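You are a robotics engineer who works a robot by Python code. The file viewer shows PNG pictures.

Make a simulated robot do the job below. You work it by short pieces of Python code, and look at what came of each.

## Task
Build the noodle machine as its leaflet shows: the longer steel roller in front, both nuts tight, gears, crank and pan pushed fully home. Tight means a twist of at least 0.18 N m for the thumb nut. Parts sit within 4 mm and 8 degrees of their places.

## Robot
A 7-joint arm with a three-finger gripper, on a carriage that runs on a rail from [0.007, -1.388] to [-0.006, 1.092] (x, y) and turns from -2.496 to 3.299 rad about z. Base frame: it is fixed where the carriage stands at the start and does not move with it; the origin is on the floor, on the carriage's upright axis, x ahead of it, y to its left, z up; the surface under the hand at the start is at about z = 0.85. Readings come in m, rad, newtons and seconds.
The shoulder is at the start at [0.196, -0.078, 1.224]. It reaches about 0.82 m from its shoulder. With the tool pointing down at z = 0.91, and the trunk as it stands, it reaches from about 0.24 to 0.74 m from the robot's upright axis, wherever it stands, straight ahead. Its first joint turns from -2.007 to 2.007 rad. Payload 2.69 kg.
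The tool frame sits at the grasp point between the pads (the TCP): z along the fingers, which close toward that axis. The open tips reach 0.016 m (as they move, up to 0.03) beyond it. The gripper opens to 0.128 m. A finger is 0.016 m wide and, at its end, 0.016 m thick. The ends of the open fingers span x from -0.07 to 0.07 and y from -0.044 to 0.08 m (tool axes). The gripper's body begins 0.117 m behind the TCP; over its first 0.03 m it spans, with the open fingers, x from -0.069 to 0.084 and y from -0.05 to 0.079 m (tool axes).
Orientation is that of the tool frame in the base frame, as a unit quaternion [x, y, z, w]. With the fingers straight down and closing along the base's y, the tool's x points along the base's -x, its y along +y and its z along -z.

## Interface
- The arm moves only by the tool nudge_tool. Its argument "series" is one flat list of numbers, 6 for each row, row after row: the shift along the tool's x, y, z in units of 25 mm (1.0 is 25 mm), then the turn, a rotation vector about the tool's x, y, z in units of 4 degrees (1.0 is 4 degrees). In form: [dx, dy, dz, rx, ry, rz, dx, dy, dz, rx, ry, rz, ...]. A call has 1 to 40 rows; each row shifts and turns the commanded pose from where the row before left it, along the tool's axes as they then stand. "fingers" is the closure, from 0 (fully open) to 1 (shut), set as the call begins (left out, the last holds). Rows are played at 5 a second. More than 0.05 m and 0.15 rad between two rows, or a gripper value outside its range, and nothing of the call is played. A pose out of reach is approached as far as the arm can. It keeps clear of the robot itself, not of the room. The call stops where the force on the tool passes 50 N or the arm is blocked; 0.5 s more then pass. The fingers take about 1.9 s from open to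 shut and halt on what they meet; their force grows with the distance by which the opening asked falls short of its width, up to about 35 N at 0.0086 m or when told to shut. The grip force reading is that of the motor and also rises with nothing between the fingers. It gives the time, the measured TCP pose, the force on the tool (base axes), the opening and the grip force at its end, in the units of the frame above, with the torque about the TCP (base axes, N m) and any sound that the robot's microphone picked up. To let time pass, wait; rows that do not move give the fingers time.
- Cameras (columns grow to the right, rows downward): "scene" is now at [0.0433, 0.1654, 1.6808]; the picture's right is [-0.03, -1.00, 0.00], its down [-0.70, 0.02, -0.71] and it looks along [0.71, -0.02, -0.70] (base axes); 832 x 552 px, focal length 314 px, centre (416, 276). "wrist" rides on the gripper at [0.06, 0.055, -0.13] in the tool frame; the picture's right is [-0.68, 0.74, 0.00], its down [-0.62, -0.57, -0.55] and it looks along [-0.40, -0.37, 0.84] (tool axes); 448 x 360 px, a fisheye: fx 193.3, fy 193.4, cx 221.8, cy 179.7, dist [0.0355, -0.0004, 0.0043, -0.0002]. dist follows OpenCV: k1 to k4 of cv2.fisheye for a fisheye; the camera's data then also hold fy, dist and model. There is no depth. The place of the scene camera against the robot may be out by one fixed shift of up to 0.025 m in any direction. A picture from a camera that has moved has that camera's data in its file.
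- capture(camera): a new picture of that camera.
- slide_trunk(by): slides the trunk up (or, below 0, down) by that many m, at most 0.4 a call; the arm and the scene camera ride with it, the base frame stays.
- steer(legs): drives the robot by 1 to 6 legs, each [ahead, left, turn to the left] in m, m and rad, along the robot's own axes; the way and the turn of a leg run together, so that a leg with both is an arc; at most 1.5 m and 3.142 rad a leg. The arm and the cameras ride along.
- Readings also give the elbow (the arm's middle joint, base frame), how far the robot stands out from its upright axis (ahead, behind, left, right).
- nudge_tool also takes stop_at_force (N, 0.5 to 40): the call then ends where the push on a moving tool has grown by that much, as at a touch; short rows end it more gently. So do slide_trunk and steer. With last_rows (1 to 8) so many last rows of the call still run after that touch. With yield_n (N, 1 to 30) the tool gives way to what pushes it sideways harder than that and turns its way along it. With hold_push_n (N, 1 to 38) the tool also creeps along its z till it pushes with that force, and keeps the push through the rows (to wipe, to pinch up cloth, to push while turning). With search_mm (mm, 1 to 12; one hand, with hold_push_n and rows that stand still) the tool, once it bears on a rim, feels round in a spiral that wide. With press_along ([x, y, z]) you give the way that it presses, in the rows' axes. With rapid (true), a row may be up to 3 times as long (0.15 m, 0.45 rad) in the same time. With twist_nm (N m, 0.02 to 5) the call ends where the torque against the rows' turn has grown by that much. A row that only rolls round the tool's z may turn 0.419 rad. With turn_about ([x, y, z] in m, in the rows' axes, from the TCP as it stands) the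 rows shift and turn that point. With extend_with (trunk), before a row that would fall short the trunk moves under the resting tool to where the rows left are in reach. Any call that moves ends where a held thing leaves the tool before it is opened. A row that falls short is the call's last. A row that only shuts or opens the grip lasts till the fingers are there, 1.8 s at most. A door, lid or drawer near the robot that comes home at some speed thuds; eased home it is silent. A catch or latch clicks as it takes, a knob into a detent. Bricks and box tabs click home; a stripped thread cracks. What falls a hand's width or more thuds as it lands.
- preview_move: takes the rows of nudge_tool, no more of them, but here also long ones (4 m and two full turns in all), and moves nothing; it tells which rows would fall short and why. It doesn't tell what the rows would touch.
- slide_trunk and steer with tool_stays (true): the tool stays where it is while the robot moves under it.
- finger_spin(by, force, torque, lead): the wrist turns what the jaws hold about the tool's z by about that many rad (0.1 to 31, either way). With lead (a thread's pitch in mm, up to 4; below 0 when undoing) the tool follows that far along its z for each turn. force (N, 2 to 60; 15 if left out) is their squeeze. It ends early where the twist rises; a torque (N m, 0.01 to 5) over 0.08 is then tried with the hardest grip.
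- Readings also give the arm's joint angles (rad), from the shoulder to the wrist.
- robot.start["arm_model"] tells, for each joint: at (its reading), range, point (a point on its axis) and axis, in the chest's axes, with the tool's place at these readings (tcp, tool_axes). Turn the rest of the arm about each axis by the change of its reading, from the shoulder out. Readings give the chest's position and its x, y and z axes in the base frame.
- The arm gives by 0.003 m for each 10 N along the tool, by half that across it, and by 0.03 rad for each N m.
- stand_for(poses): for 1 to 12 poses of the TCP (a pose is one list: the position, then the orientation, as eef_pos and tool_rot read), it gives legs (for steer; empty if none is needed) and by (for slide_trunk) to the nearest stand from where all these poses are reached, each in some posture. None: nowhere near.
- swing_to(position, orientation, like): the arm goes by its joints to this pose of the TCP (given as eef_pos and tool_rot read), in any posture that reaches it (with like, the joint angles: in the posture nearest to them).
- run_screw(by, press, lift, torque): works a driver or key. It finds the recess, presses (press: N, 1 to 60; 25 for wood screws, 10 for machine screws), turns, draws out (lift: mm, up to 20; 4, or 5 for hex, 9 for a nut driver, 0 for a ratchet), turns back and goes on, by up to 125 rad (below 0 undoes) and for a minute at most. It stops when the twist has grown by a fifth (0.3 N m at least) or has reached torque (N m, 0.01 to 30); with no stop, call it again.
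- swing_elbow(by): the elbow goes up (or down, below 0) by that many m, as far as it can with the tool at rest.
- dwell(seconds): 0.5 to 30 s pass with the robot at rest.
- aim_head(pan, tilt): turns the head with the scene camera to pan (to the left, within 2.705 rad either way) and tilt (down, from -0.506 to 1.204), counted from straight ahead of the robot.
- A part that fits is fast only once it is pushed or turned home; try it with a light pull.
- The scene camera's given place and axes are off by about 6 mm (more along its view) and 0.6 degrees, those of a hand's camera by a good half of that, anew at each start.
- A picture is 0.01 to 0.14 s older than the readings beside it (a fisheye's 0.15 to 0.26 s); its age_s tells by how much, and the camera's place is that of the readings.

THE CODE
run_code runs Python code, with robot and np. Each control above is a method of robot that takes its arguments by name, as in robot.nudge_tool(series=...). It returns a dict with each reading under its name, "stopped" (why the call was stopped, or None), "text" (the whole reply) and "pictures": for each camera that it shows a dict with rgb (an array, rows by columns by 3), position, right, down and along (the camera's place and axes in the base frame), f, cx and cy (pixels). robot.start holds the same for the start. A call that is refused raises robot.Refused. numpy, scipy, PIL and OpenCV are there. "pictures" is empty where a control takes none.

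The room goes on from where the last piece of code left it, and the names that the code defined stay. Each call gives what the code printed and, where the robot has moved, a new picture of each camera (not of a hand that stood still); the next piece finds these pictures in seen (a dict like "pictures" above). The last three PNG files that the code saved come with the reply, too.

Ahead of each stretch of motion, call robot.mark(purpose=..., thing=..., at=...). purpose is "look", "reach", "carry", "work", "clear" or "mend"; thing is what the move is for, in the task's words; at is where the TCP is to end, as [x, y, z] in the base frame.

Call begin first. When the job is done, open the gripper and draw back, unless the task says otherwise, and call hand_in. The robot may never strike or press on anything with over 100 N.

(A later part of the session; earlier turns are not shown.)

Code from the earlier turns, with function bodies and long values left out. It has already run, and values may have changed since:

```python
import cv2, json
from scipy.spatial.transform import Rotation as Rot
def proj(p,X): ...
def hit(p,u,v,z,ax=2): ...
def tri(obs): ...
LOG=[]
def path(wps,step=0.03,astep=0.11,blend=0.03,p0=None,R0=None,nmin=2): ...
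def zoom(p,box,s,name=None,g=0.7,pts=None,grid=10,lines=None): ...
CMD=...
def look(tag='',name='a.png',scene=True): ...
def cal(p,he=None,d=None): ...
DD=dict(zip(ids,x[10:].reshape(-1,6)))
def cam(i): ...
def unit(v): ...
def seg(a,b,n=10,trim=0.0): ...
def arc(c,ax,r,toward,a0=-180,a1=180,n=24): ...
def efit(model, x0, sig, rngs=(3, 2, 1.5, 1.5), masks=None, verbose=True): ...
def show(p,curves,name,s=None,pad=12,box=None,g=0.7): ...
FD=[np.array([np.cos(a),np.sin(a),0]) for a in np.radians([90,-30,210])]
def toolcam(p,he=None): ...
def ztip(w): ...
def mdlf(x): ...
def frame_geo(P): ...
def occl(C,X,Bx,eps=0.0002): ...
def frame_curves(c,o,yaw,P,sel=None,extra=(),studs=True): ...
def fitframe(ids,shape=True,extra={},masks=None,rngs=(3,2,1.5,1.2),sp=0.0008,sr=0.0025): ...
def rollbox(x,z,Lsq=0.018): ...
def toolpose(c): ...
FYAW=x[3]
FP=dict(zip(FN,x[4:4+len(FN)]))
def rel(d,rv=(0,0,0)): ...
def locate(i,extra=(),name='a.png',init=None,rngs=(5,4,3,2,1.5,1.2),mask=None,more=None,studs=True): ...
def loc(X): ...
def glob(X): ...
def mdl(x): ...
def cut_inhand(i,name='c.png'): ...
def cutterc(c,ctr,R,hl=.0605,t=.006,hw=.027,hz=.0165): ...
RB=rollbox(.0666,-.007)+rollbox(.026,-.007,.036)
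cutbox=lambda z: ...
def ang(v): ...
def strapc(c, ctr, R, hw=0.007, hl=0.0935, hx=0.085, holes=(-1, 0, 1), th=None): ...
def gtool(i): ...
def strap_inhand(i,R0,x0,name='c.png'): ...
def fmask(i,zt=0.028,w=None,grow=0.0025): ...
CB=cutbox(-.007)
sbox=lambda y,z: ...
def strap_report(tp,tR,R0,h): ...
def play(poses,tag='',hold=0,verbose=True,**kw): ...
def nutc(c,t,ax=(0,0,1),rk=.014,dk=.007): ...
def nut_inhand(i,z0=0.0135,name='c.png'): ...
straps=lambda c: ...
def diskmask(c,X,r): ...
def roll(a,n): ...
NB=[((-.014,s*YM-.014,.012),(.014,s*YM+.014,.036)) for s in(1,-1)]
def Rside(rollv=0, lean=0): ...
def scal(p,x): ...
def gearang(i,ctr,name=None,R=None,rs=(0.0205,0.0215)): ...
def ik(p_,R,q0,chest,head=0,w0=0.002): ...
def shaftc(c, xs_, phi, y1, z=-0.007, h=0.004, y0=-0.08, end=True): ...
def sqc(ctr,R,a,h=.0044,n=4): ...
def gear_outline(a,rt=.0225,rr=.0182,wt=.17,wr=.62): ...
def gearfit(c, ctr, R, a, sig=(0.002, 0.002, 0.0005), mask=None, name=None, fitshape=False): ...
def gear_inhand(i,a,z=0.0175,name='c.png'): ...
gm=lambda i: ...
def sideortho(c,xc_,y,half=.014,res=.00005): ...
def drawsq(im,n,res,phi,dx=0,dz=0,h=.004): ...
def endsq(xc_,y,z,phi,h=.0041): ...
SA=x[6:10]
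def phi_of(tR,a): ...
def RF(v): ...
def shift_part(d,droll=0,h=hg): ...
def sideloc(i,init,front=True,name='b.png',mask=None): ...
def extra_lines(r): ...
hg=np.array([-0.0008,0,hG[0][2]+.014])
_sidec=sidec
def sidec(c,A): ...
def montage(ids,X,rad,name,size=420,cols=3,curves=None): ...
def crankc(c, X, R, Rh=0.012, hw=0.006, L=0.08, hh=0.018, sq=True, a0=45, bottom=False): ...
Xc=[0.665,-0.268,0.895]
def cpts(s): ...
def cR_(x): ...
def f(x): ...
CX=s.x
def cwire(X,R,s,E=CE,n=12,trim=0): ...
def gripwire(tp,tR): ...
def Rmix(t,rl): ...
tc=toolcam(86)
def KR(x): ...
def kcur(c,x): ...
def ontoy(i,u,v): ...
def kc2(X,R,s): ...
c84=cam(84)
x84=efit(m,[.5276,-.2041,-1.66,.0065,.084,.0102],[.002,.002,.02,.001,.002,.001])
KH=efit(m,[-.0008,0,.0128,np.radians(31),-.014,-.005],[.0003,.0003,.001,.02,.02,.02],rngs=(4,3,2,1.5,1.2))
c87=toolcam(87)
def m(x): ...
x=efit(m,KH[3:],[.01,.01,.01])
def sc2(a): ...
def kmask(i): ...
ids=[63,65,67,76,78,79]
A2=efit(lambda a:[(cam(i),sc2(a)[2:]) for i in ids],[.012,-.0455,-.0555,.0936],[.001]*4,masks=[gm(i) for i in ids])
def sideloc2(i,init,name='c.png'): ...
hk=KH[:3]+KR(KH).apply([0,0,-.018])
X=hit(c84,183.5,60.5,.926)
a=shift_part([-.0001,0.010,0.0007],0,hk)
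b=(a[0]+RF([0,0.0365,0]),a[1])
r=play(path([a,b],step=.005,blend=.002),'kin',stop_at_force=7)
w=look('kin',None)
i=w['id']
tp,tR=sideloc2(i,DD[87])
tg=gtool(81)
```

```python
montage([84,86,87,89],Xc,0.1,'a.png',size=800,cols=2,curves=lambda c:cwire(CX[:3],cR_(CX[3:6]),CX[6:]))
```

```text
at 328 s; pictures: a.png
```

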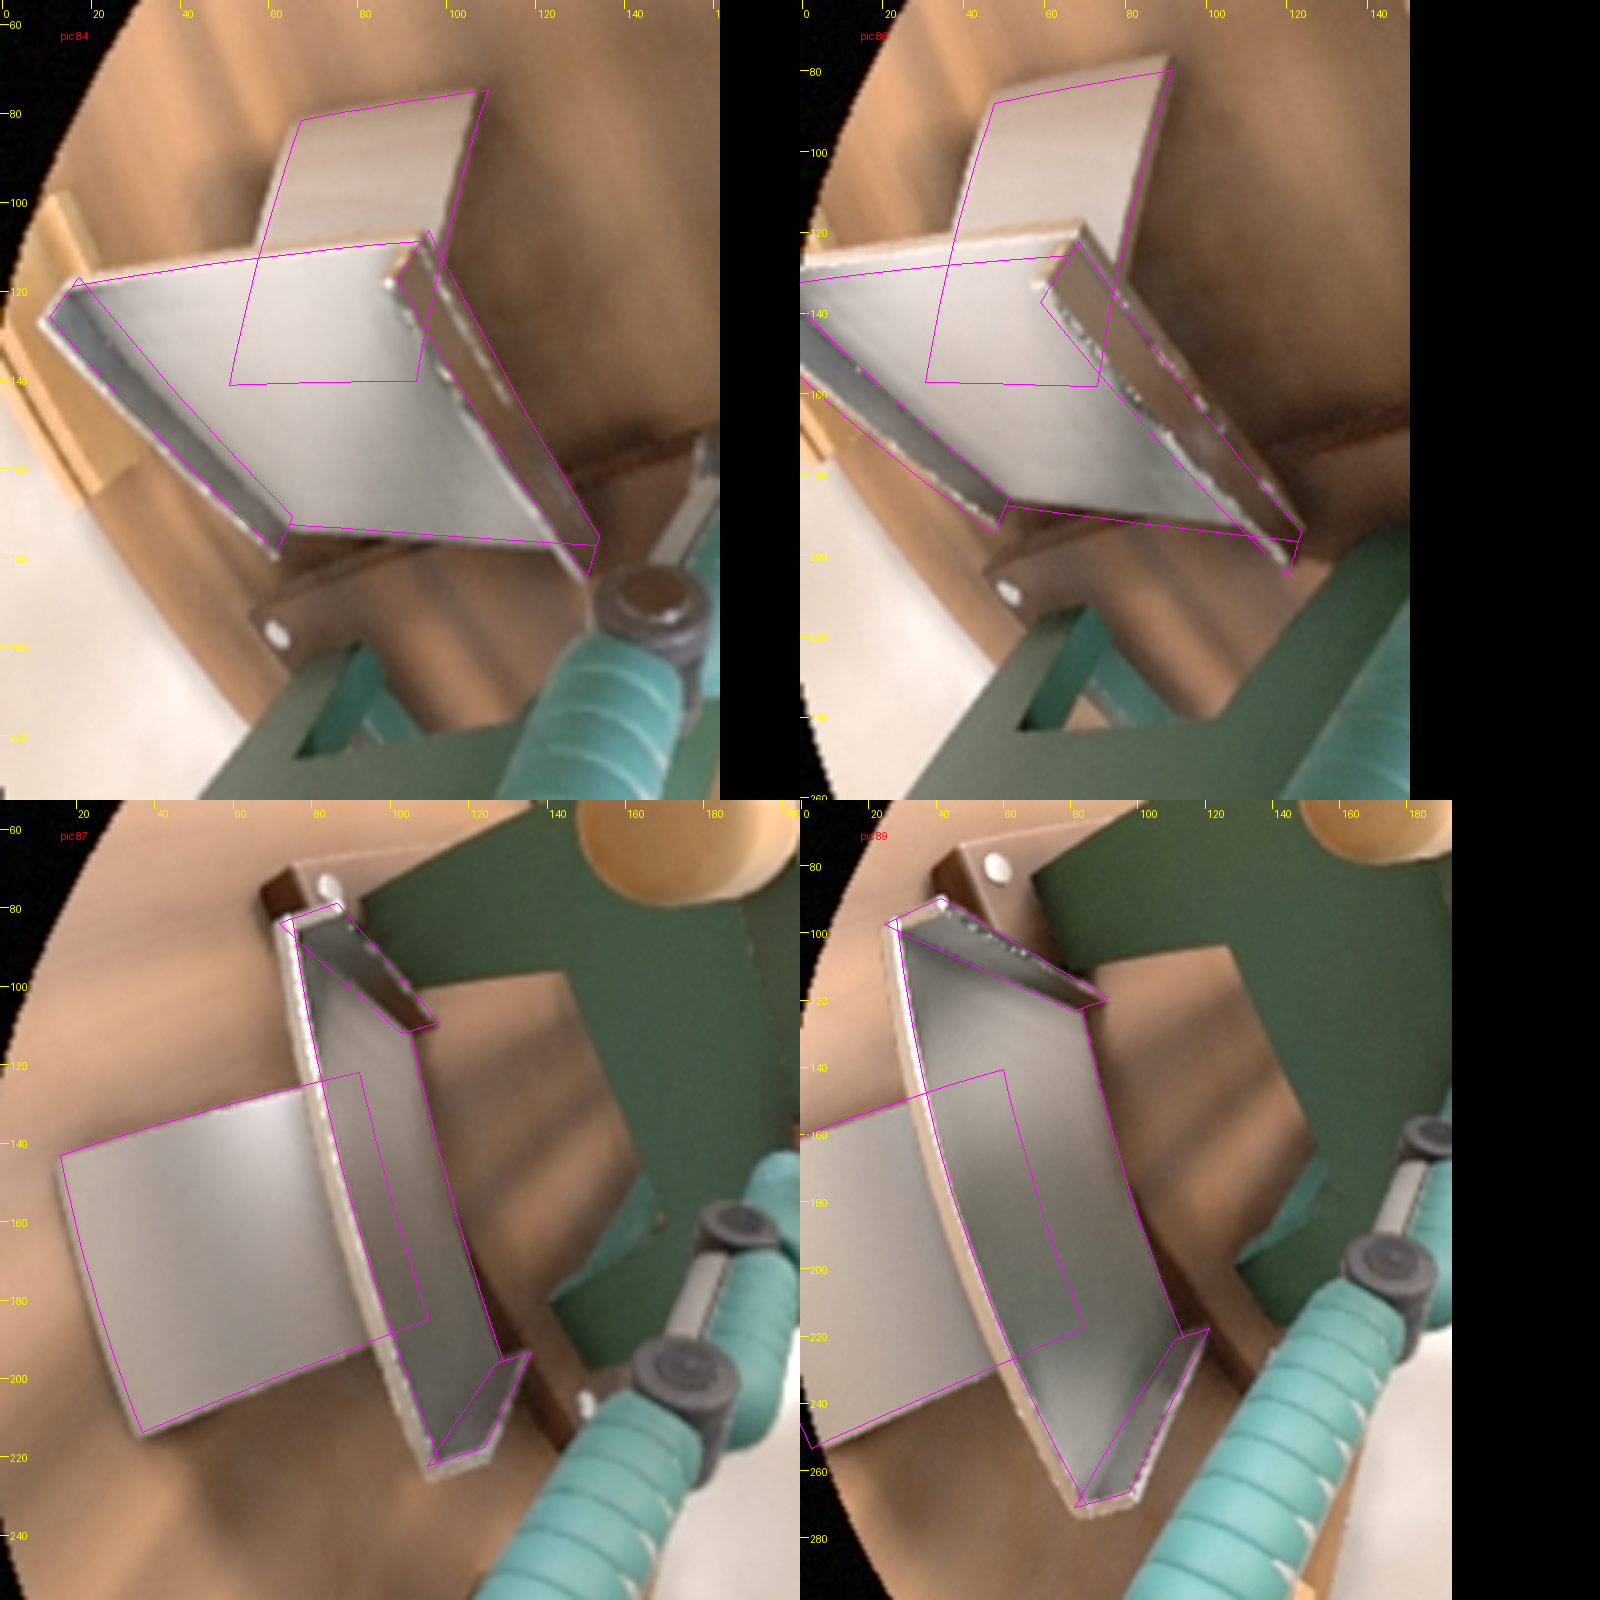

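```python
angs=np.cumsum([4,8,11,11,11,11,9,7,5,4,3,2,1.5]);print(angs[-1])
P=[shift_part(np.array([0,-.0008,-.0006])*min(1,(k+1)/3),-a,hk) for k,a in enumerate(angs)]
robot.mark(purpose='work',thing='crank',at=P[-1][0].tolist())
r=play(P,'kturn',hold=2,twist_nm=0.28);print(r['text'])
w=look('kdown','a.png')
```

```text
87.5
stop: None | t 331.5 pos [0.7045, -0.2419, 0.9991] q [-0.594, 0.382, 0.382, 0.596] F [-0.2, -3.6, -1.2] T [0.0, 0.0, 0.02] w 0.0238 gf 34.3 J [0.661, -0.84, 1.473, 0.265, 1.098, 1.67, -2.677] | cmd [ 0.7042 -0.2373  1.0008] | log 91
time: 331.5
eef_pos: [0.7045, -0.2419, 0.9991]
tool_rot: [-0.594, 0.382, 0.382, 0.596]
ft_force: [-0.2, -3.6, -1.2]
mean force: [0.04, -3.87, 0.11]
torque: [0.0, 0.0, 0.02]
gripper_width: 0.0238
finger_force: 34.3
joint angles: [0.661, -0.84, 1.473, 0.265, 1.098, 1.67, -2.677]
elbow: [0.4705, -0.5618, 1.005]
joints allow a turn about the tool's z of: [6.109, -0.349]
trunk travel left (down, up): [-0.627, 0.363]
robot x, y, heading: [-0.0, -0.5181, -0.003]
stands out: [0.767, 0.219, 1.819, 1.083]
chest position: [0.0029, -0.5157, 1.0103]
chest axes: [[1.0, -0.0016, 0.0], [0.0016, 1.0, 0.0006], [0.0, -0.0006, 1.0]]
head pan, tilt: [-0.031, 0.782]
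wrist pic 91
at 332 s; pictures: scene, wrist, a.png
```

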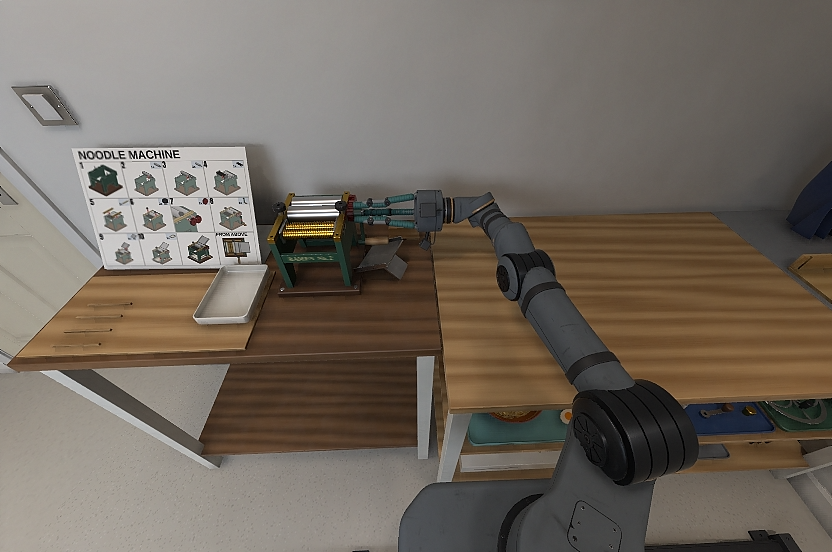

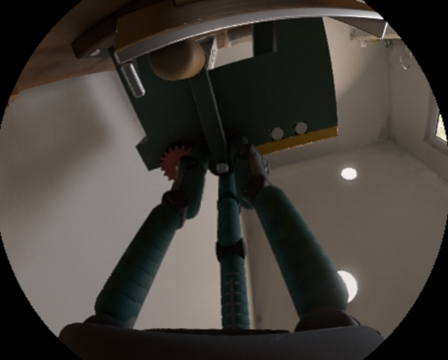

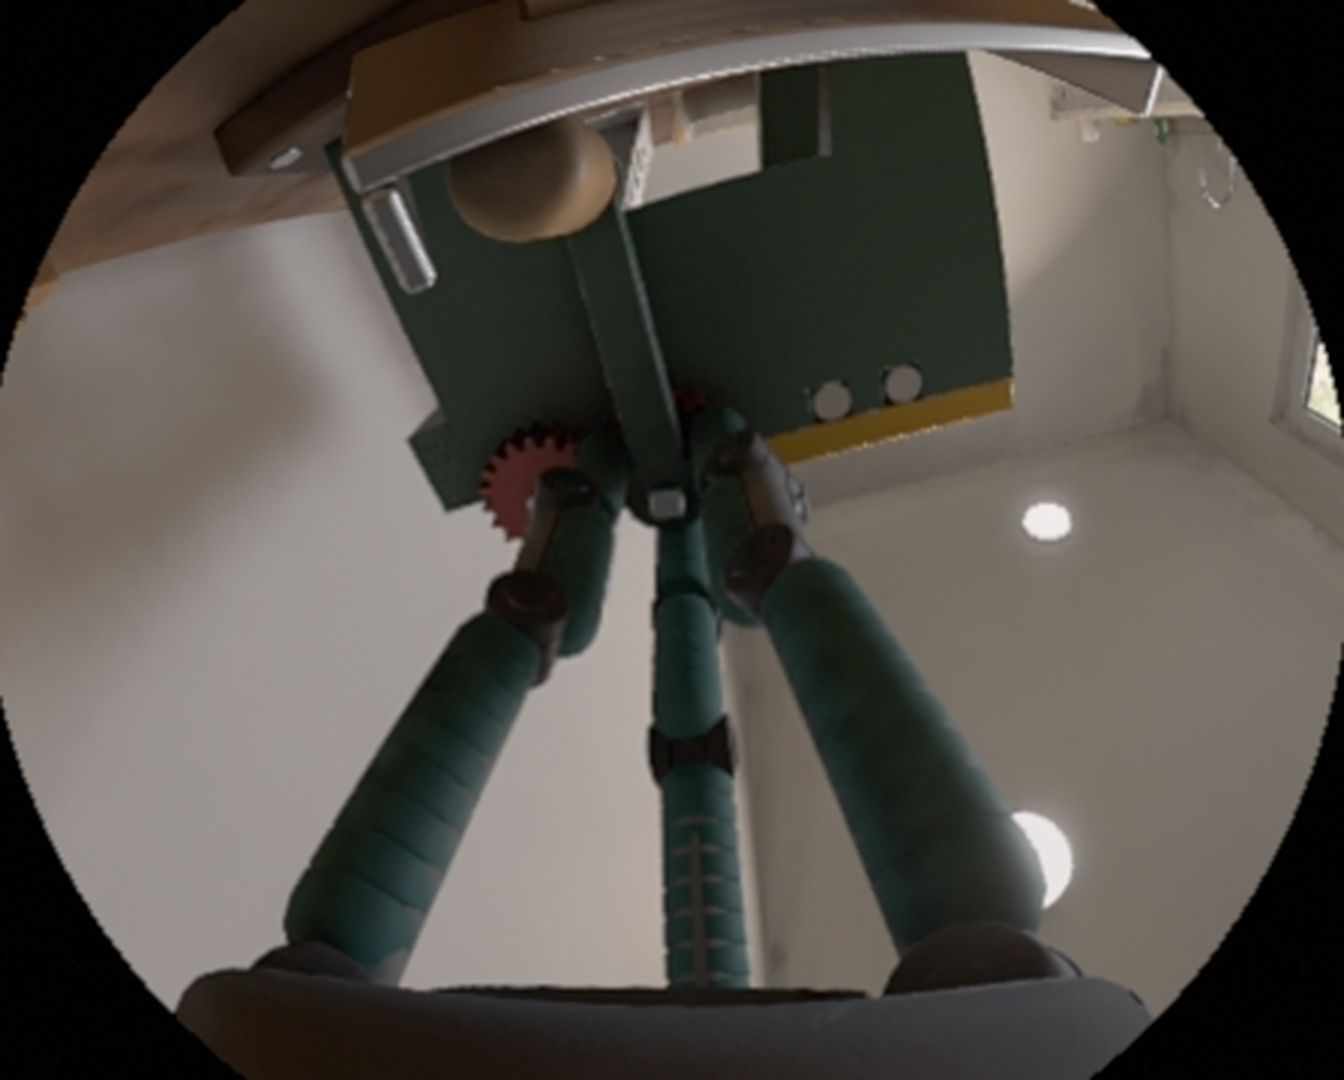

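```python
print(FP); print(RB,CB,NB)
zoom(LOG[91],(100,0,400,110),5,'a.png',g=.5)
```

```text
{'wi': np.float64(0.06282630476623663), 'wo': np.float64(0.07659632299606393), 'xf': np.float64(-0.0937567064528697), 's1': np.float64(-0.052644065977190374), 's2': np.float64(-0.028333884793897368), 's3': np.float64(0.025885209525454148), 's4': np.float64(0.06661991729891006), 'sw': np.float64(0.013018321636314261), 'sd': np.float64(0.01298830308031643), 'hs': np.float64(0.025100804559839512), 'rs': np.float64(0.0029718231712640305), 'xb': np.float64(0.11056969636888606), 'zb': np.float64(-0.006173580544911207), 'xe': np.float64(0.09202190680152202)}
[((0.048600000000000004, -0.061, -0.02), (0.08460000000000001, 0.061, 0.005999999999999999)), ((0.05360000000000001, -0.061, -0.026), (0.0796, 0.061, 0.012)), ((0.05960000000000001, -0.097, -0.014), (0.07360000000000001, 0.08, 0.0)), ((0.008, -0.061, -0.02), (0.044, 0.061, 0.005999999999999999)), ((0.013, -0.061, -0.026), (0.039, 0.061, 0.012)), ((0.019, -0.11499999999999999, -0.014), (0.033, 0.08, 0.0))] [((-0.068, -0.062, -0.022), (-0.013, 0.062, 0.008)), ((-0.06, -0.078, -0.014), (-0.021, 0.078, 0.0))] [((-0.014, np.float64(0.05571131388115029), 0.012), (0.014, np.float64(0.08371131388115029), 0.036)), ((-0.014, np.float64(-0.08371131388115029), 0.012), (0.014, np.float64(-0.05571131388115029), 0.036))]
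at 332 s; pictures: a.png
```

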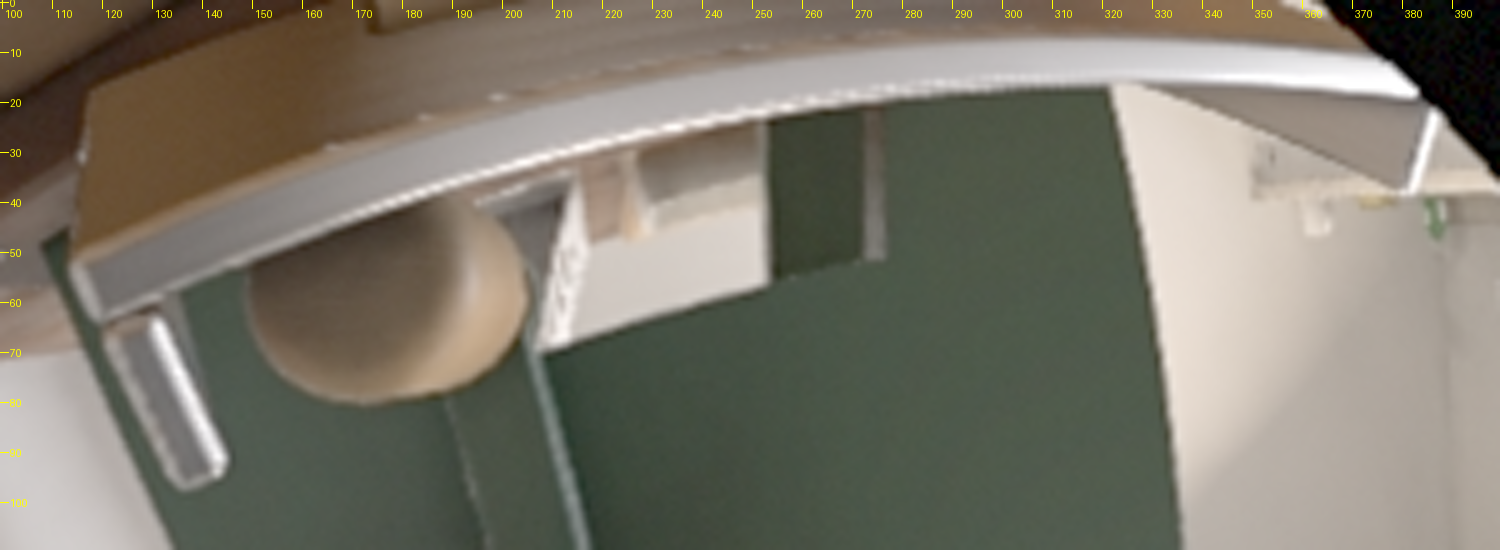

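```python
def gsph(w):
    S=[];zt=ztip(w);rho=w/2+.008
    for d in FD:
        for z in np.arange(zt-.008,-0.118,-0.004):
            rr=np.interp(z,[-0.118,zt-.083],[0.032,rho]);S.append(np.r_[d*rr+[0,0,z],0.0085 if z>zt-.03 else 0.0105])
        for a in np.radians(np.arange(0,360,45)): S.append(np.r_[d*rho+[.005*np.cos(a),.005*np.sin(a),zt-.003],.003])
    nf=len(S)
    for z in(-.122,-.137,-.152,-.167,-.177):
        for a in np.radians(np.arange(0,360,10)): S.append([.046*np.cos(a),.046*np.sin(a),z,.0052])
    for a in np.radians(np.arange(0,360,30)): S.append([.028*np.cos(a),.028*np.sin(a),-.132,.015])
    S+=[[.066,.060,-.145,.023],[-.056,.011,-.138,.018],[-.056,.011,-.154,.018]]+[[0,0,z,.036] for z in np.arange(-.19,-.27,-.02)]+[[0,0,-.28,.055]]
    return np.array(S),nf
def sdbox(P,a,b):
    q=np.maximum(np.asarray(a)-P,P-np.asarray(b));return np.linalg.norm(np.maximum(q,0),axis=1)+np.minimum(q.max(1),0)
def sdcyl(P,c,ax,r,h):
    d=P-np.asarray(c);t=np.abs(d[:,ax])-h;d=np.delete(d,ax,1);s=np.linalg.norm(d,axis=1)-r;return np.hypot(np.maximum(s,0),np.maximum(t,0))+np.minimum(np.maximum(s,t),0)
def world(P):
    L=loc(P);o={}
    for sg,nm in((1,'L'),(-1,'R')):
        M=L*[1,sg,1];o['plate'+nm]=sdbox(M,(-.094,.0628,-.14),(.094,.0766,0));o['strap'+nm]=sdbox(M,(-.095,.0617,0),(.095,.0777,.012));o['nut'+nm]=sdcyl(M,(0,.0697,.024),2,.016,.012)
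    o['rollers']=np.minimum(sdcyl(L,(.026,0,-.007),1,.02,.061),sdcyl(L,(.067,0,-.007),1,.02,.061));o['cutter']=sdbox(L,(-.068,-.062,-.022),(-.013,.062,.008))
    o['rearbar']=sdbox(L,(.092,-.0766,-.04),(.111,.0766,-.006));o['frontbar']=sdbox(L,(-.094,-.063,-.079),(-.082,.063,-.055));o['base']=sdbox(L,(-.11,-.1,-.16),(.115,.1,-.139))
    o['gears']=np.minimum(sdcyl(L,(.026,-.084,-.007),1,.022,.008),sdcyl(L,(.067,-.084,-.007),1,.022,.008))
    o['crank']=np.minimum(sdbox(L,(.010,-.115,-.1),(.038,-.091,.005)),sdcyl(L,(.022,-.13,-.092),1,.014,.04))
    o['table']=P[:,2]-.85;o['wall']=.885-P[:,0];o['board']=sdbox(P,(.42,.01,.85),(.64,.47,.858))
    e=unit([.15,0,.249]);n=np.array([-e[2],0,e[0]]);Q=P-[.67,.055,.868];o['leaflet']=sdbox(np.c_[Q@e,Q[:,1],Q@n],(-.02,0,-.005),(.295,.45,0))
    return o
def clear(tp,tR,w,n=3,extra=None,skip=()):
    S,nf=gsph(w)
    if extra is not None: S=np.r_[S,extra]
    o=world(tp+tR.apply(S[:,:3]));d={k:((v-S[:,3]).min(),int((v-S[:,3]).argmin())) for k,v in o.items() if k not in skip}
    return [(k,round(1000*float(v[0]),1),'f' if v[1]<nf else 'b') for k,v in sorted(d.items(),key=lambda t:t[1][0])[:n]]
def cgrasp(ug,beta,gam,d=.018):
    # tool pose in the chute's axes
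    b_,g=np.radians([beta,gam]);s=np.array([0,-np.sin(b_),np.cos(b_)]);b0=np.array([0,np.cos(b_),np.sin(b_)]);b=b0*np.cos(g)-np.array([np.sin(g),0,0])
    top_=np.array([ug,.0525,.0095]);bot=np.array([ug,.0552,-.003]);th=(top_-bot)@s;rho=(th+.016)/1.5;w=2*(rho-.008)
    tip=top_+s*.008-b*d/np.cos(g);tcp=tip-s*rho+b*ztip(w);R=Rot.from_matrix(np.c_[np.cross(s,-b),s,-b]);return tcp,R,w
def chute_sd(P):
    Lc,Wc,hr,tb,ur,al,Lt,Wt=CX[6:];d=np.array([-np.cos(al),0,-np.sin(al)]);n=np.array([np.sin(al),0,-np.cos(al)]);Q=P-[ur,0,-tb]
    return dict(bed=sdbox(P,(0,-.0555,-.003),(Lc,.0555,0)),rim=sdbox(P,(0,.0525,0),(Lc,.0555,.0095)),tongue=sdbox(np.c_[Q@d,Q[:,1],Q@n],(0,-.03,0),(Lt,.03,.004)))
Rc=cR_(CX[3:6]);Rf=Rot.from_euler('z',FYAW)*Rot.from_euler('y',-27,degrees=True);Xf=np.array([.7785-.0015,-.1176,1.0])-Rf.apply([.04,0,-.003]);Xf[2]=1.024
for ug in(.05,.06,.07):
  for beta in(20,25):
    for gam in(15,25,35):
        t,R,w=cgrasp(ug,beta,gam);S,nf=gsph(w);cs={k:round(1000*(v-S[:,3]).min(),1) for k,v in chute_sd(t+R.apply(S[:,:3])).items()}
        S,nf=gsph(w+.014);cs2=round(1000*(chute_sd(t+R.apply(S[:,:3]))['tongue']-S[:,3]).min(),1)
        print(ug,beta,gam,'w %.4f'%w,float(cs['tongue']),cs2,clear(CX[:3]+Rc.apply(t),Rc*R,w+.014,2),'|',clear(Xf+Rf.apply(t),Rf*R,w+.012,3))
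```

```text
0.05 20 15 w 0.0222 6.3 5.4 [('base', 1.9, 'f'), ('table', 10.9, 'f')] | [('strapL', -3.2, 'f'), ('leaflet', 2.2, 'b'), ('rollers', 6.0, 'f')]
0.05 20 25 w 0.0222 3.1 0.9 [('base', 0.2, 'f'), ('table', 11.1, 'f')] | [('strapL', -5.0, 'f'), ('rollers', 3.6, 'f'), ('plateL', 7.1, 'f')]
0.05 20 35 w 0.0222 3.6 0.2 [('base', -2.2, 'f'), ('table', 11.2, 'f')] | [('strapL', -6.5, 'f'), ('rollers', 0.4, 'f'), ('plateL', 5.5, 'f')]
0.05 25 15 w 0.0220 8.3 7.6 [('base', 1.5, 'f'), ('table', 11.2, 'f')] | [('strapL', -1.9, 'f'), ('rollers', 7.2, 'f'), ('plateL', 10.0, 'f')]
0.05 25 25 w 0.0220 5.3 3.5 [('base', -0.3, 'f'), ('table', 11.7, 'f')] | [('strapL', -4.0, 'f'), ('rollers', 4.7, 'f'), ('plateL', 8.0, 'f')]
0.05 25 35 w 0.0220 5.8 2.8 [('base', -2.6, 'f'), ('table', 12.0, 'f')] | [('strapL', -5.3, 'f'), ('rollers', 1.7, 'f'), ('plateL', 6.7, 'f')]
0.06 20 15 w 0.0222 7.9 5.4 [('base', -7.4, 'f'), ('plateR', 4.5, 'f')] | [('leaflet', -3.1, 'b'), ('strapL', 2.3, 'f'), ('plateL', 14.0, 'f')]
0.06 20 25 w 0.0222 8.7 5.3 [('base', -8.6, 'f'), ('table', 6.7, 'f')] | [('strapL', 0.3, 'f'), ('leaflet', 7.1, 'b'), ('plateL', 12.3, 'f')]
0.06 20 35 w 0.0222 10.2 6.8 [('base', -9.9, 'f'), ('table', 6.9, 'f')] | [('strapL', -1.9, 'f'), ('rollers', 8.4, 'f'), ('plateL', 10.1, 'f')]
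0.06 25 15 w 0.0220 9.8 7.8 [('base', -8.0, 'f'), ('plateR', 2.7, 'f')] | [('strapL', 3.4, 'f'), ('leaflet', 7.6, 'b'), ('plateL', 15.2, 'f')]
0.06 25 25 w 0.0220 10.4 7.3 [('base', -9.5, 'f'), ('table', 7.3, 'f')] | [('strapL', 1.5, 'f'), ('plateL', 13.4, 'f'), ('rollers', 13.6, 'f')]
0.06 25 35 w 0.0220 12.0 9.0 [('base', -9.4, 'f'), ('table', 7.7, 'f')] | [('strapL', -0.5, 'f'), ('rollers', 9.8, 'f'), ('plateL', 11.5, 'f')]
0.07 20 15 w 0.0222 14.4 11.0 [('base', -14.5, 'f'), ('plateR', -4.4, 'f')] | [('leaflet', -7.6, 'b'), ('strapL', 10.1, 'f'), ('plateL', 21.4, 'f')]
0.07 20 25 w 0.0222 15.8 12.4 [('base', -14.6, 'f'), ('plateR', 1.3, 'f')] | [('leaflet', 1.8, 'b'), ('strapL', 6.3, 'f'), ('plateL', 18.3, 'f')]
0.07 20 35 w 0.0222 17.1 13.8 [('base', -14.3, 'f'), ('table', 2.5, 'f')] | [('strapL', 2.6, 'f'), ('leaflet', 9.2, 'b'), ('plateL', 14.6, 'f')]
0.07 25 15 w 0.0220 15.9 12.8 [('base', -14.6, 'f'), ('plateR', -6.2, 'f')] | [('leaflet', 2.3, 'b'), ('strapL', 11.5, 'f'), ('rearbar', 22.1, 'f')]
0.07 25 25 w 0.0220 17.3 14.2 [('base', -13.9, 'f'), ('plateR', -0.5, 'f')] | [('strapL', 8.2, 'f'), ('leaflet', 12.0, 'b'), ('plateL', 20.1, 'f')]
0.07 25 35 w 0.0220 18.6 15.7 [('base', -13.4, 'f'), ('plateR', 3.0, 'f')] | [('strapL', 4.6, 'f'), ('plateL', 16.7, 'f'), ('rollers', 18.0, 'f')]
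at 332 s; pictures: none, as the robot has not moved
```

```python
def sc3(c): 
    y=-FP['wo'];return _sidec(c,SA)[1:4]+[glob(o) for o in [seg((-.092,-.0777,0),(-.01,-.0777,0),20),seg((-.092,-.0777,.012),(-.02,-.0777,.012),16),seg((-.02,y,SA[3]),(.015,y,SA[3]),10),seg((.0936,y,-.04),(.0936,y,-.12),20)]]
init=DD[89].copy()
def m(x): c=cal(91,None,init+x);return [(c,sc3(c))]
x=efit(m,np.zeros(6),[.0012]*3+[.003]*3,masks=[kmask(91)]);DD[91]=init+x;tp,tR=gtool(91);print('mouth',loc(tp+tR.apply(hk)),'phi',np.degrees(phi_of(tR,KH[3])))
zoom(LOG[91],(120,120,190,190),12,'a.png',g=.5)
print('rear bar',[ontoy(91,*p) for p in[(135.5,146),(148.5,170),(147.5,140)]])
print('base corners',[ (loc(X),e) for X,e in [tri([(cam(87),75,69.5),(cam(89),47,74.5),(cam(61),84,142),(cam(40),280.5,86.5),(cam(53),270.5,69)]),tri([(cam(40),158.5,113.5),(cam(91),76.5,57.5),(cam(2),240,175)])]])
montage([2,40,53,89,84,91],glob([-.03,-.1,-.139]),0.1,'b.png',size=560,cols=3,curves=lambda c:[glob(seg((-.108,-.1,-.139),(.108,-.1,-.139)))])
```

```text
fit [3e-05, 0.00183, -0.00018, 0.00382, 0.00448, 0.00235] sd [0.00049, 0.00015, 0.00045, 0.00236, 0.00159, 0.00217] med px 0.22 n 118
mouth [ 0.0271 -0.0906 -0.0061] phi -84.41524438205063
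rear bar [array([ 0.1107, -0.0771, -0.0386]), array([ 0.111 , -0.0771, -0.0081]), array([ 0.0948, -0.077 , -0.0397])]
base corners [(array([-0.1077, -0.1001, -0.1403]), [array([-0.3,  0.3]), array([-1. ,  0.4]), array([ 1.1, -0.1]), array([0.5, 0.3]), array([-0. , -0.3])]), (array([ 0.1071, -0.1067, -0.1363]), [array([-0.8, -3. ]), array([0.3, 1.1]), array([ 2.3, -0.4])])]
at 332 s; pictures: a.png, b.png
```

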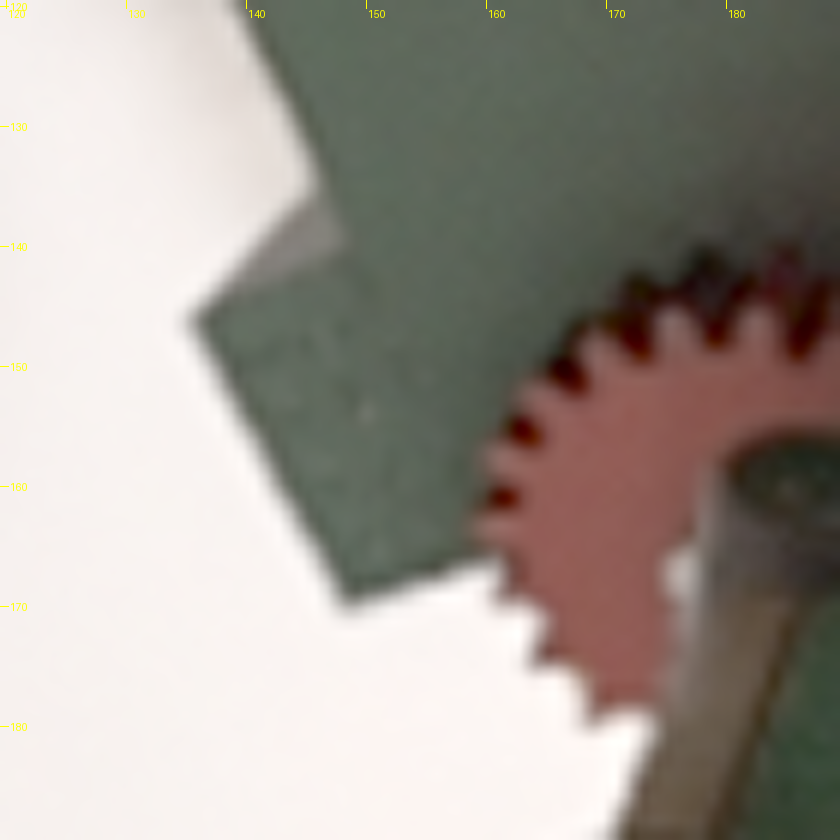

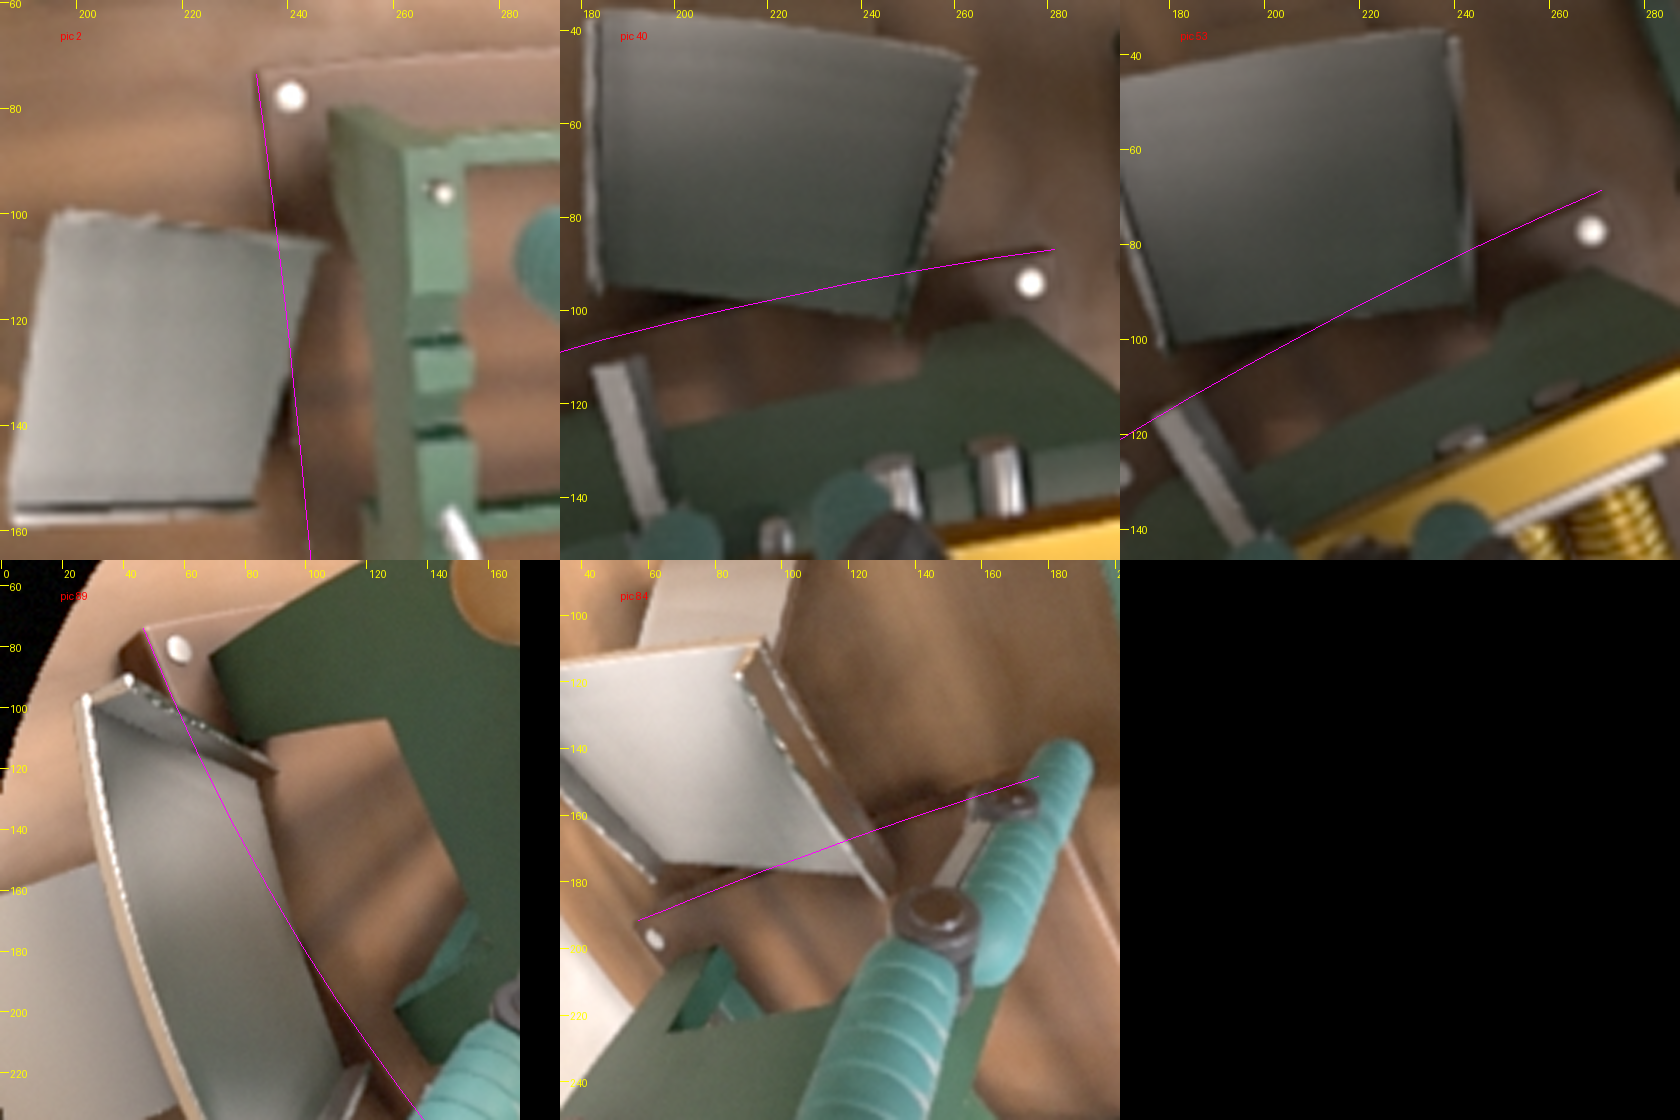

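```python
def cboxes(s):
    Lc,Wo,hr,tb,ur,al,Lt,Wt,tt,tr=s;I=np.eye(3)
    M=np.c_[[-np.cos(al),0,-np.sin(al)],[0,1,0],[np.sin(al),0,-np.cos(al)]]
    return [(np.zeros(3),I,np.array([0,-Wo,-tb]),np.array([Lc,Wo,0])),(np.zeros(3),I,np.array([0,Wo-tr,-tb]),np.array([Lc,Wo,hr])),(np.zeros(3),I,np.array([0,-Wo,-tb]),np.array([Lc,-Wo+tr,hr])),(np.array([ur,0,-tb]),M,np.array([0,-Wt,0]),np.array([Lt,Wt,tt]))]
def csil(c,X,R,s,sel=None,occ=None,only=None):
    B=cboxes(s);C=R.inv().apply(c['position']-X)
    def ed(k,ax,s1,s2):
        o,M,a,b=B[k];i,j=[t for t in range(3) if t!=ax];p=a.copy();p[i]=(a,b)[s1][i];p[j]=(a,b)[s2][j];q=p.copy();q[ax]=b[ax]
        return o+seg(p,q,[22,22,4][ax] if k<3 else [16,14,3][ax],[.03,.04,.25][ax])@M.T
    if sel is None:
        sel=[]
        for k,(o,M,a,b) in enumerate(B):
            if only is not None and k not in only: continue
            Cl=(C-o)@M;vis=lambda t,sd:(Cl[t]>b[t]) if sd else (Cl[t]<a[t])
            for ax in ([1] if k==0 else [0,2] if k<3 else [0,1]):
                i,j=[t for t in range(3) if t!=ax]
                for s1 in(0,1):
                    for s2 in(0,1):
                        if vis(i,s1)==vis(j,s2): continue
                        if k in(1,2) and ax==0 and s2==0 and s1==k-1: continue
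                        Q=ed(k,ax,s1,s2);hid=np.zeros(len(Q),bool)
                        for k2,(o2,M2,a2,b2) in enumerate(B):
                            if k2!=k: hid|=occl((C-o2)@M2,(Q-o2)@M2,[(a2-(.001 if k==3 else -.0002),b2+(.001 if k==3 else -.0002))])
                        if occ is not None: hid|=occ(X+R.apply(Q))
                        u=proj(c,X+R.apply(Q));hid|=np.hypot(u[:,0]-222,u[:,1]-180)>222
                        if (~hid).sum()>=3: sel.append((k,ax,s1,s2,np.where(~hid)[0]))
        return sel
    return [X+R.apply(ed(*e[:4])[e[4]]) for e in sel]
CS=np.array([.099,.0553,.0095,.003,.0405,np.radians(63),.0715,.03,.003,.003])
fixed=[40,53,27,63,65,67,76,78,79,81,87,89];free=[73,75,84,86,91]
MB=[((-.096,-.079,-.14),(.096,-.06,.013)),((.01,-.118,-.02),(.04,-.07,.005))]
sels={i:csil(cam(i),CX[:3],cR_(CX[3:6]),CS,occ=lambda Q:occl(loc(cam(i)['position']),loc(Q),MB)) for i in fixed+free}
mks=[fmask(i,.03) if i!=91 else kmask(91)&False for i in fixed+free]
def m(x):
    o=[]
    for i in fixed+free:
        c=cam(i) if i in fixed else cal(i,None,DD.get(i,np.zeros(6))+x[16+6*free.index(i):22+6*free.index(i)]);o.append((c,csil(c,x[:3],cR_(x[3:6]),x[6:16],sels[i])))
    return o
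xx=efit(m,np.r_[CX[:6],CS,np.zeros(30)],[.001]*3+[.01]*3+[.001,.0007,.0007,.0005,.002,.03,.002,.0005,.001,.0005]+([.0015]*3+[.004]*3)*5,rngs=(4,3,2,1.5,1.2),masks=mks);CX2=xx[:6];CS=xx[6:16];print(np.degrees(CX2[3:]),np.degrees(CS[5]))
for k,i in enumerate(free): DD[i]=DD.get(i,np.zeros(6))+xx[16+6*k:22+6*k]
montage([63,73,84,86,87,89],Xc,0.095,'a.png',size=600,cols=3,curves=lambda c:csil(c,CX2[:3],cR_(CX2[3:]),CS,sels[c['id']]))
```

```text
fit [0.65016, -0.30492, 0.91822, 1.21724, 0.47625, -0.0057, 0.10128, 0.05472, 0.00869, 0.00124, 0.0383, 1.13732, 0.07281, 0.02987, 0.00021, 0.00183, 0.00356, -0.00035, 0.0011, 0.00223, 0.0014, -0.00086, -6e-05, 0.00051, 0.00087, -0.00259, -0.00166, 0.00217, -0.00017, 0.00087, 0.0016, -0.0077, 0.00467, -0.00204, 0.00072, 0.00172, 0.00351, -0.00292, 0.00323, 0.00106, -0.00067, -0.0007, 0.00191, 0.00438, -0.01012, -0.00046] sd [5e-05, 7e-05, 0.00011, 0.00085, 0.00109, 0.00085, 0.00013, 4e-05, 0.0001, 0.00011, 0.00041, 0.00613, 0.0002, 6e-05, 0.00028, 6e-05, 0.00089, 0.00119, 0.00108, 0.00325, 0.00323, 0.00281, 0.0012, 0.00147, 0.00117, 0.00379, 0.00345, 0.00377, 0.00027, 0.00041, 0.00053, 0.00164, 0.00198, 0.00152, 0.00029, 0.00032, 0.00042, 0.00147, 0.00172, 0.0016, 0.00032, 0.00052, 0.00023, 0.00217, 0.00132, 0.00162] med px 0.22 n 1453
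[69.7425 27.2874 -0.3265] 65.16356044132598
at 332 s; pictures: a.png
```

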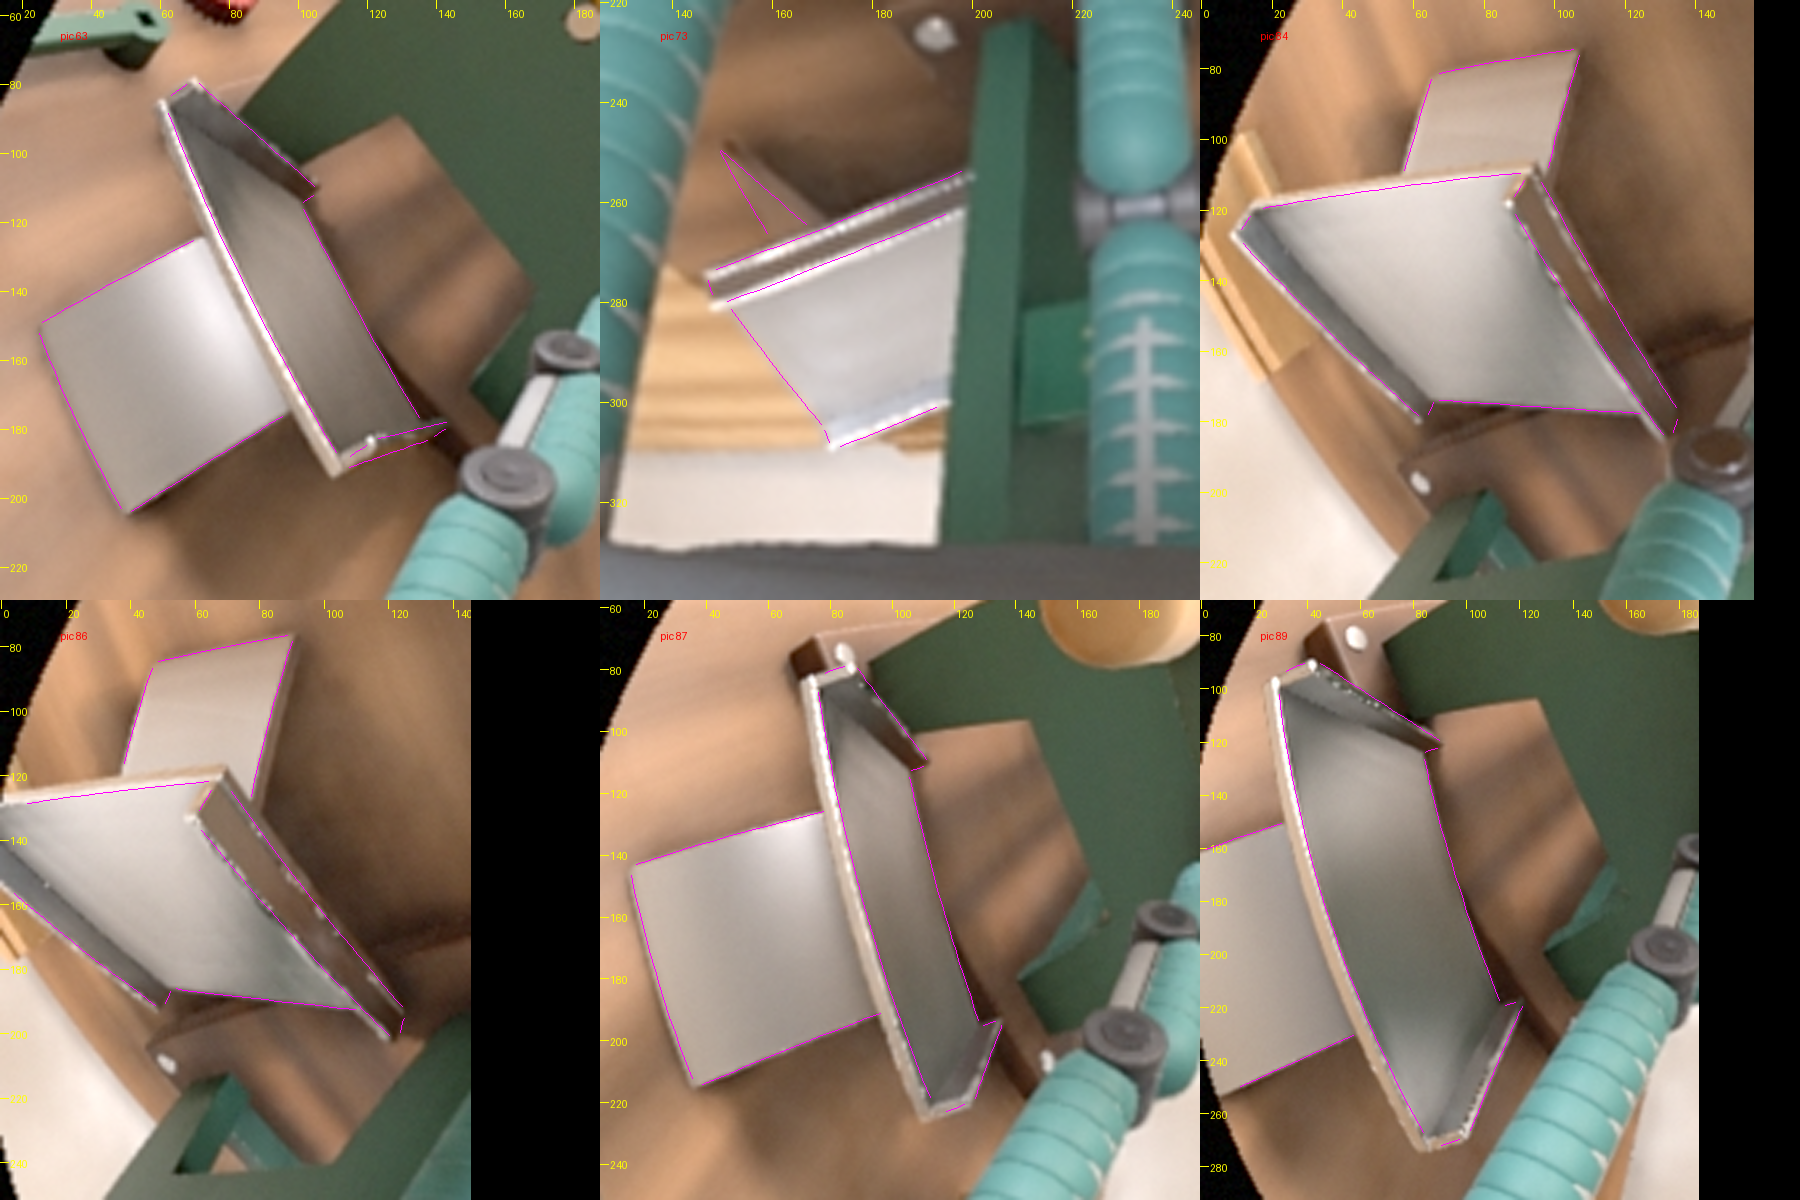

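```python
CX[:6]=(CX[:6]+np.r_[CX2[:3]+cR_(CX2[3:]).apply([0,0,-.001]),CX2[3:]])/2;CX[6]=.1;CX[11]=np.radians(65)
Rc=cR_(CX[3:6]);Rf=Rot.from_euler('z',FYAW)*Rot.from_euler('y',-25,degrees=True);Xf=np.array([.7785-.0015,-.1176,1.0])-Rf.apply([.039,0,-.003]);Xf[2]=1.026
for ug in(.047,.051):
  for beta,d in((22,.014),(28,.013),(34,.011)):
    for gam in(12,18,24):
        t,R,w=cgrasp(ug,beta,gam,d);S,nf=gsph(w);cs={k:round(1000*(v-S[:,3]).min(),1) for k,v in chute_sd(t+R.apply(S[:,:3])).items()}
        ov=(d+.0125*np.sin(np.radians(beta))*-1+.0027*np.cos(np.radians(beta)))/np.cos(np.radians(gam))-.866*(w/2+.008)*np.tan(np.radians(gam))
        print(ug,beta,gam,'w %.4f'%w,'ov %.1f'%(ov*1000),clear(CX[:3]+Rc.apply(t),Rc*R,w+.010,3),'|',clear(Xf+Rf.apply(t),Rf*R,w+.008,3))
```

```text
0.047 22 12 w 0.0221 ov 8.6 [('base', 6.9, 'f'), ('table', 15.0, 'f'), ('plateR', 15.3, 'f')] | [('strapL', -0.5, 'f'), ('leaflet', 5.5, 'b'), ('rollers', 8.5, 'f')]
0.047 22 18 w 0.0221 ov 7.1 [('base', 6.4, 'f'), ('table', 15.4, 'f'), ('plateR', 18.7, 'f')] | [('strapL', -1.0, 'f'), ('rollers', 7.1, 'f'), ('plateL', 11.0, 'f')]
0.047 22 24 w 0.0221 ov 5.6 [('base', 5.7, 'f'), ('table', 15.8, 'f'), ('plateR', 21.8, 'f')] | [('strapL', -2.3, 'f'), ('rollers', 4.8, 'f'), ('plateL', 9.7, 'f')]
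0.047 28 12 w 0.0217 ov 6.3 [('base', 6.7, 'f'), ('plateR', 13.1, 'f'), ('table', 16.3, 'f')] | [('strapL', -0.4, 'f'), ('rollers', 9.2, 'f'), ('plateL', 11.2, 'f')]
0.047 28 18 w 0.0217 ov 4.7 [('base', 6.2, 'f'), ('plateR', 16.7, 'f'), ('table', 16.9, 'f')] | [('strapL', -0.5, 'f'), ('rollers', 8.8, 'f'), ('plateL', 11.3, 'f')]
0.047 28 24 w 0.0217 ov 3.1 [('base', 5.5, 'f'), ('table', 17.4, 'f'), ('plateR', 19.8, 'f')] | [('strapL', -0.7, 'f'), ('rollers', 6.8, 'f'), ('plateL', 11.3, 'f')]
0.047 34 12 w 0.0212 ov 3.0 [('base', 6.8, 'f'), ('plateR', 10.8, 'f'), ('table', 18.6, 'f')] | [('strapL', -0.4, 'f'), ('rollers', 9.9, 'f'), ('plateL', 11.3, 'f')]
0.047 34 18 w 0.0212 ov 1.3 [('base', 6.7, 'f'), ('plateR', 14.6, 'f'), ('table', 19.5, 'f')] | [('strapL', -0.2, 'f'), ('rollers', 9.8, 'f'), ('plateL', 11.4, 'f')]
0.047 34 24 w 0.0212 ov -0.3 [('base', 6.3, 'f'), ('plateR', 18.0, 'f'), ('table', 20.3, 'f')] | [('strapL', -0.1, 'f'), ('rollers', 9.2, 'f'), ('plateL', 11.5, 'f')]
0.051 22 12 w 0.0221 ov 8.6 [('base', 3.2, 'f'), ('plateR', 11.7, 'f'), ('table', 13.2, 'f')] | [('strapL', 1.2, 'f'), ('leaflet', 3.3, 'b'), ('rollers', 12.2, 'f')]
0.051 22 18 w 0.0221 ov 7.1 [('base', 2.6, 'f'), ('table', 13.6, 'f'), ('plateR', 15.2, 'f')] | [('strapL', 0.7, 'f'), ('rollers', 10.2, 'f'), ('leaflet', 10.7, 'b')]
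0.051 22 24 w 0.0221 ov 5.6 [('base', 1.9, 'f'), ('table', 14.0, 'f'), ('plateR', 18.3, 'f')] | [('strapL', -0.6, 'f'), ('rollers', 8.2, 'f'), ('plateL', 11.4, 'f')]
0.051 28 12 w 0.0217 ov 6.3 [('base', 2.9, 'f'), ('plateR', 9.5, 'f'), ('table', 14.5, 'f')] | [('strapL', 1.6, 'f'), ('rollers', 13.0, 'f'), ('plateL', 13.2, 'f')]
0.051 28 18 w 0.0217 ov 4.7 [('base', 2.4, 'f'), ('plateR', 13.1, 'f'), ('table', 15.1, 'f')] | [('strapL', 1.4, 'f'), ('rollers', 12.4, 'f'), ('plateL', 13.3, 'f')]
0.051 28 24 w 0.0217 ov 3.1 [('base', 1.8, 'f'), ('table', 15.6, 'f'), ('plateR', 16.3, 'f')] | [('strapL', 1.1, 'f'), ('rollers', 9.9, 'f'), ('plateL', 13.2, 'f')]
0.051 34 12 w 0.0212 ov 3.0 [('base', 3.2, 'f'), ('plateR', 7.2, 'f'), ('table', 16.8, 'f')] | [('strapL', 1.9, 'f'), ('plateL', 13.5, 'f'), ('rollers', 13.7, 'f')]
0.051 34 18 w 0.0212 ov 1.3 [('base', 3.1, 'f'), ('plateR', 11.0, 'f'), ('table', 17.7, 'f')] | [('strapL', 1.9, 'f'), ('rollers', 13.5, 'f'), ('plateL', 13.7, 'f')]
0.051 34 24 w 0.0212 ov -0.3 [('base', 2.6, 'f'), ('plateR', 14.4, 'f'), ('table', 18.5, 'f')] | [('strapL', 1.9, 'f'), ('rollers', 12.4, 'f'), ('plateL', 13.8, 'f')]
at 332 s; pictures: none, as the robot has not moved
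```

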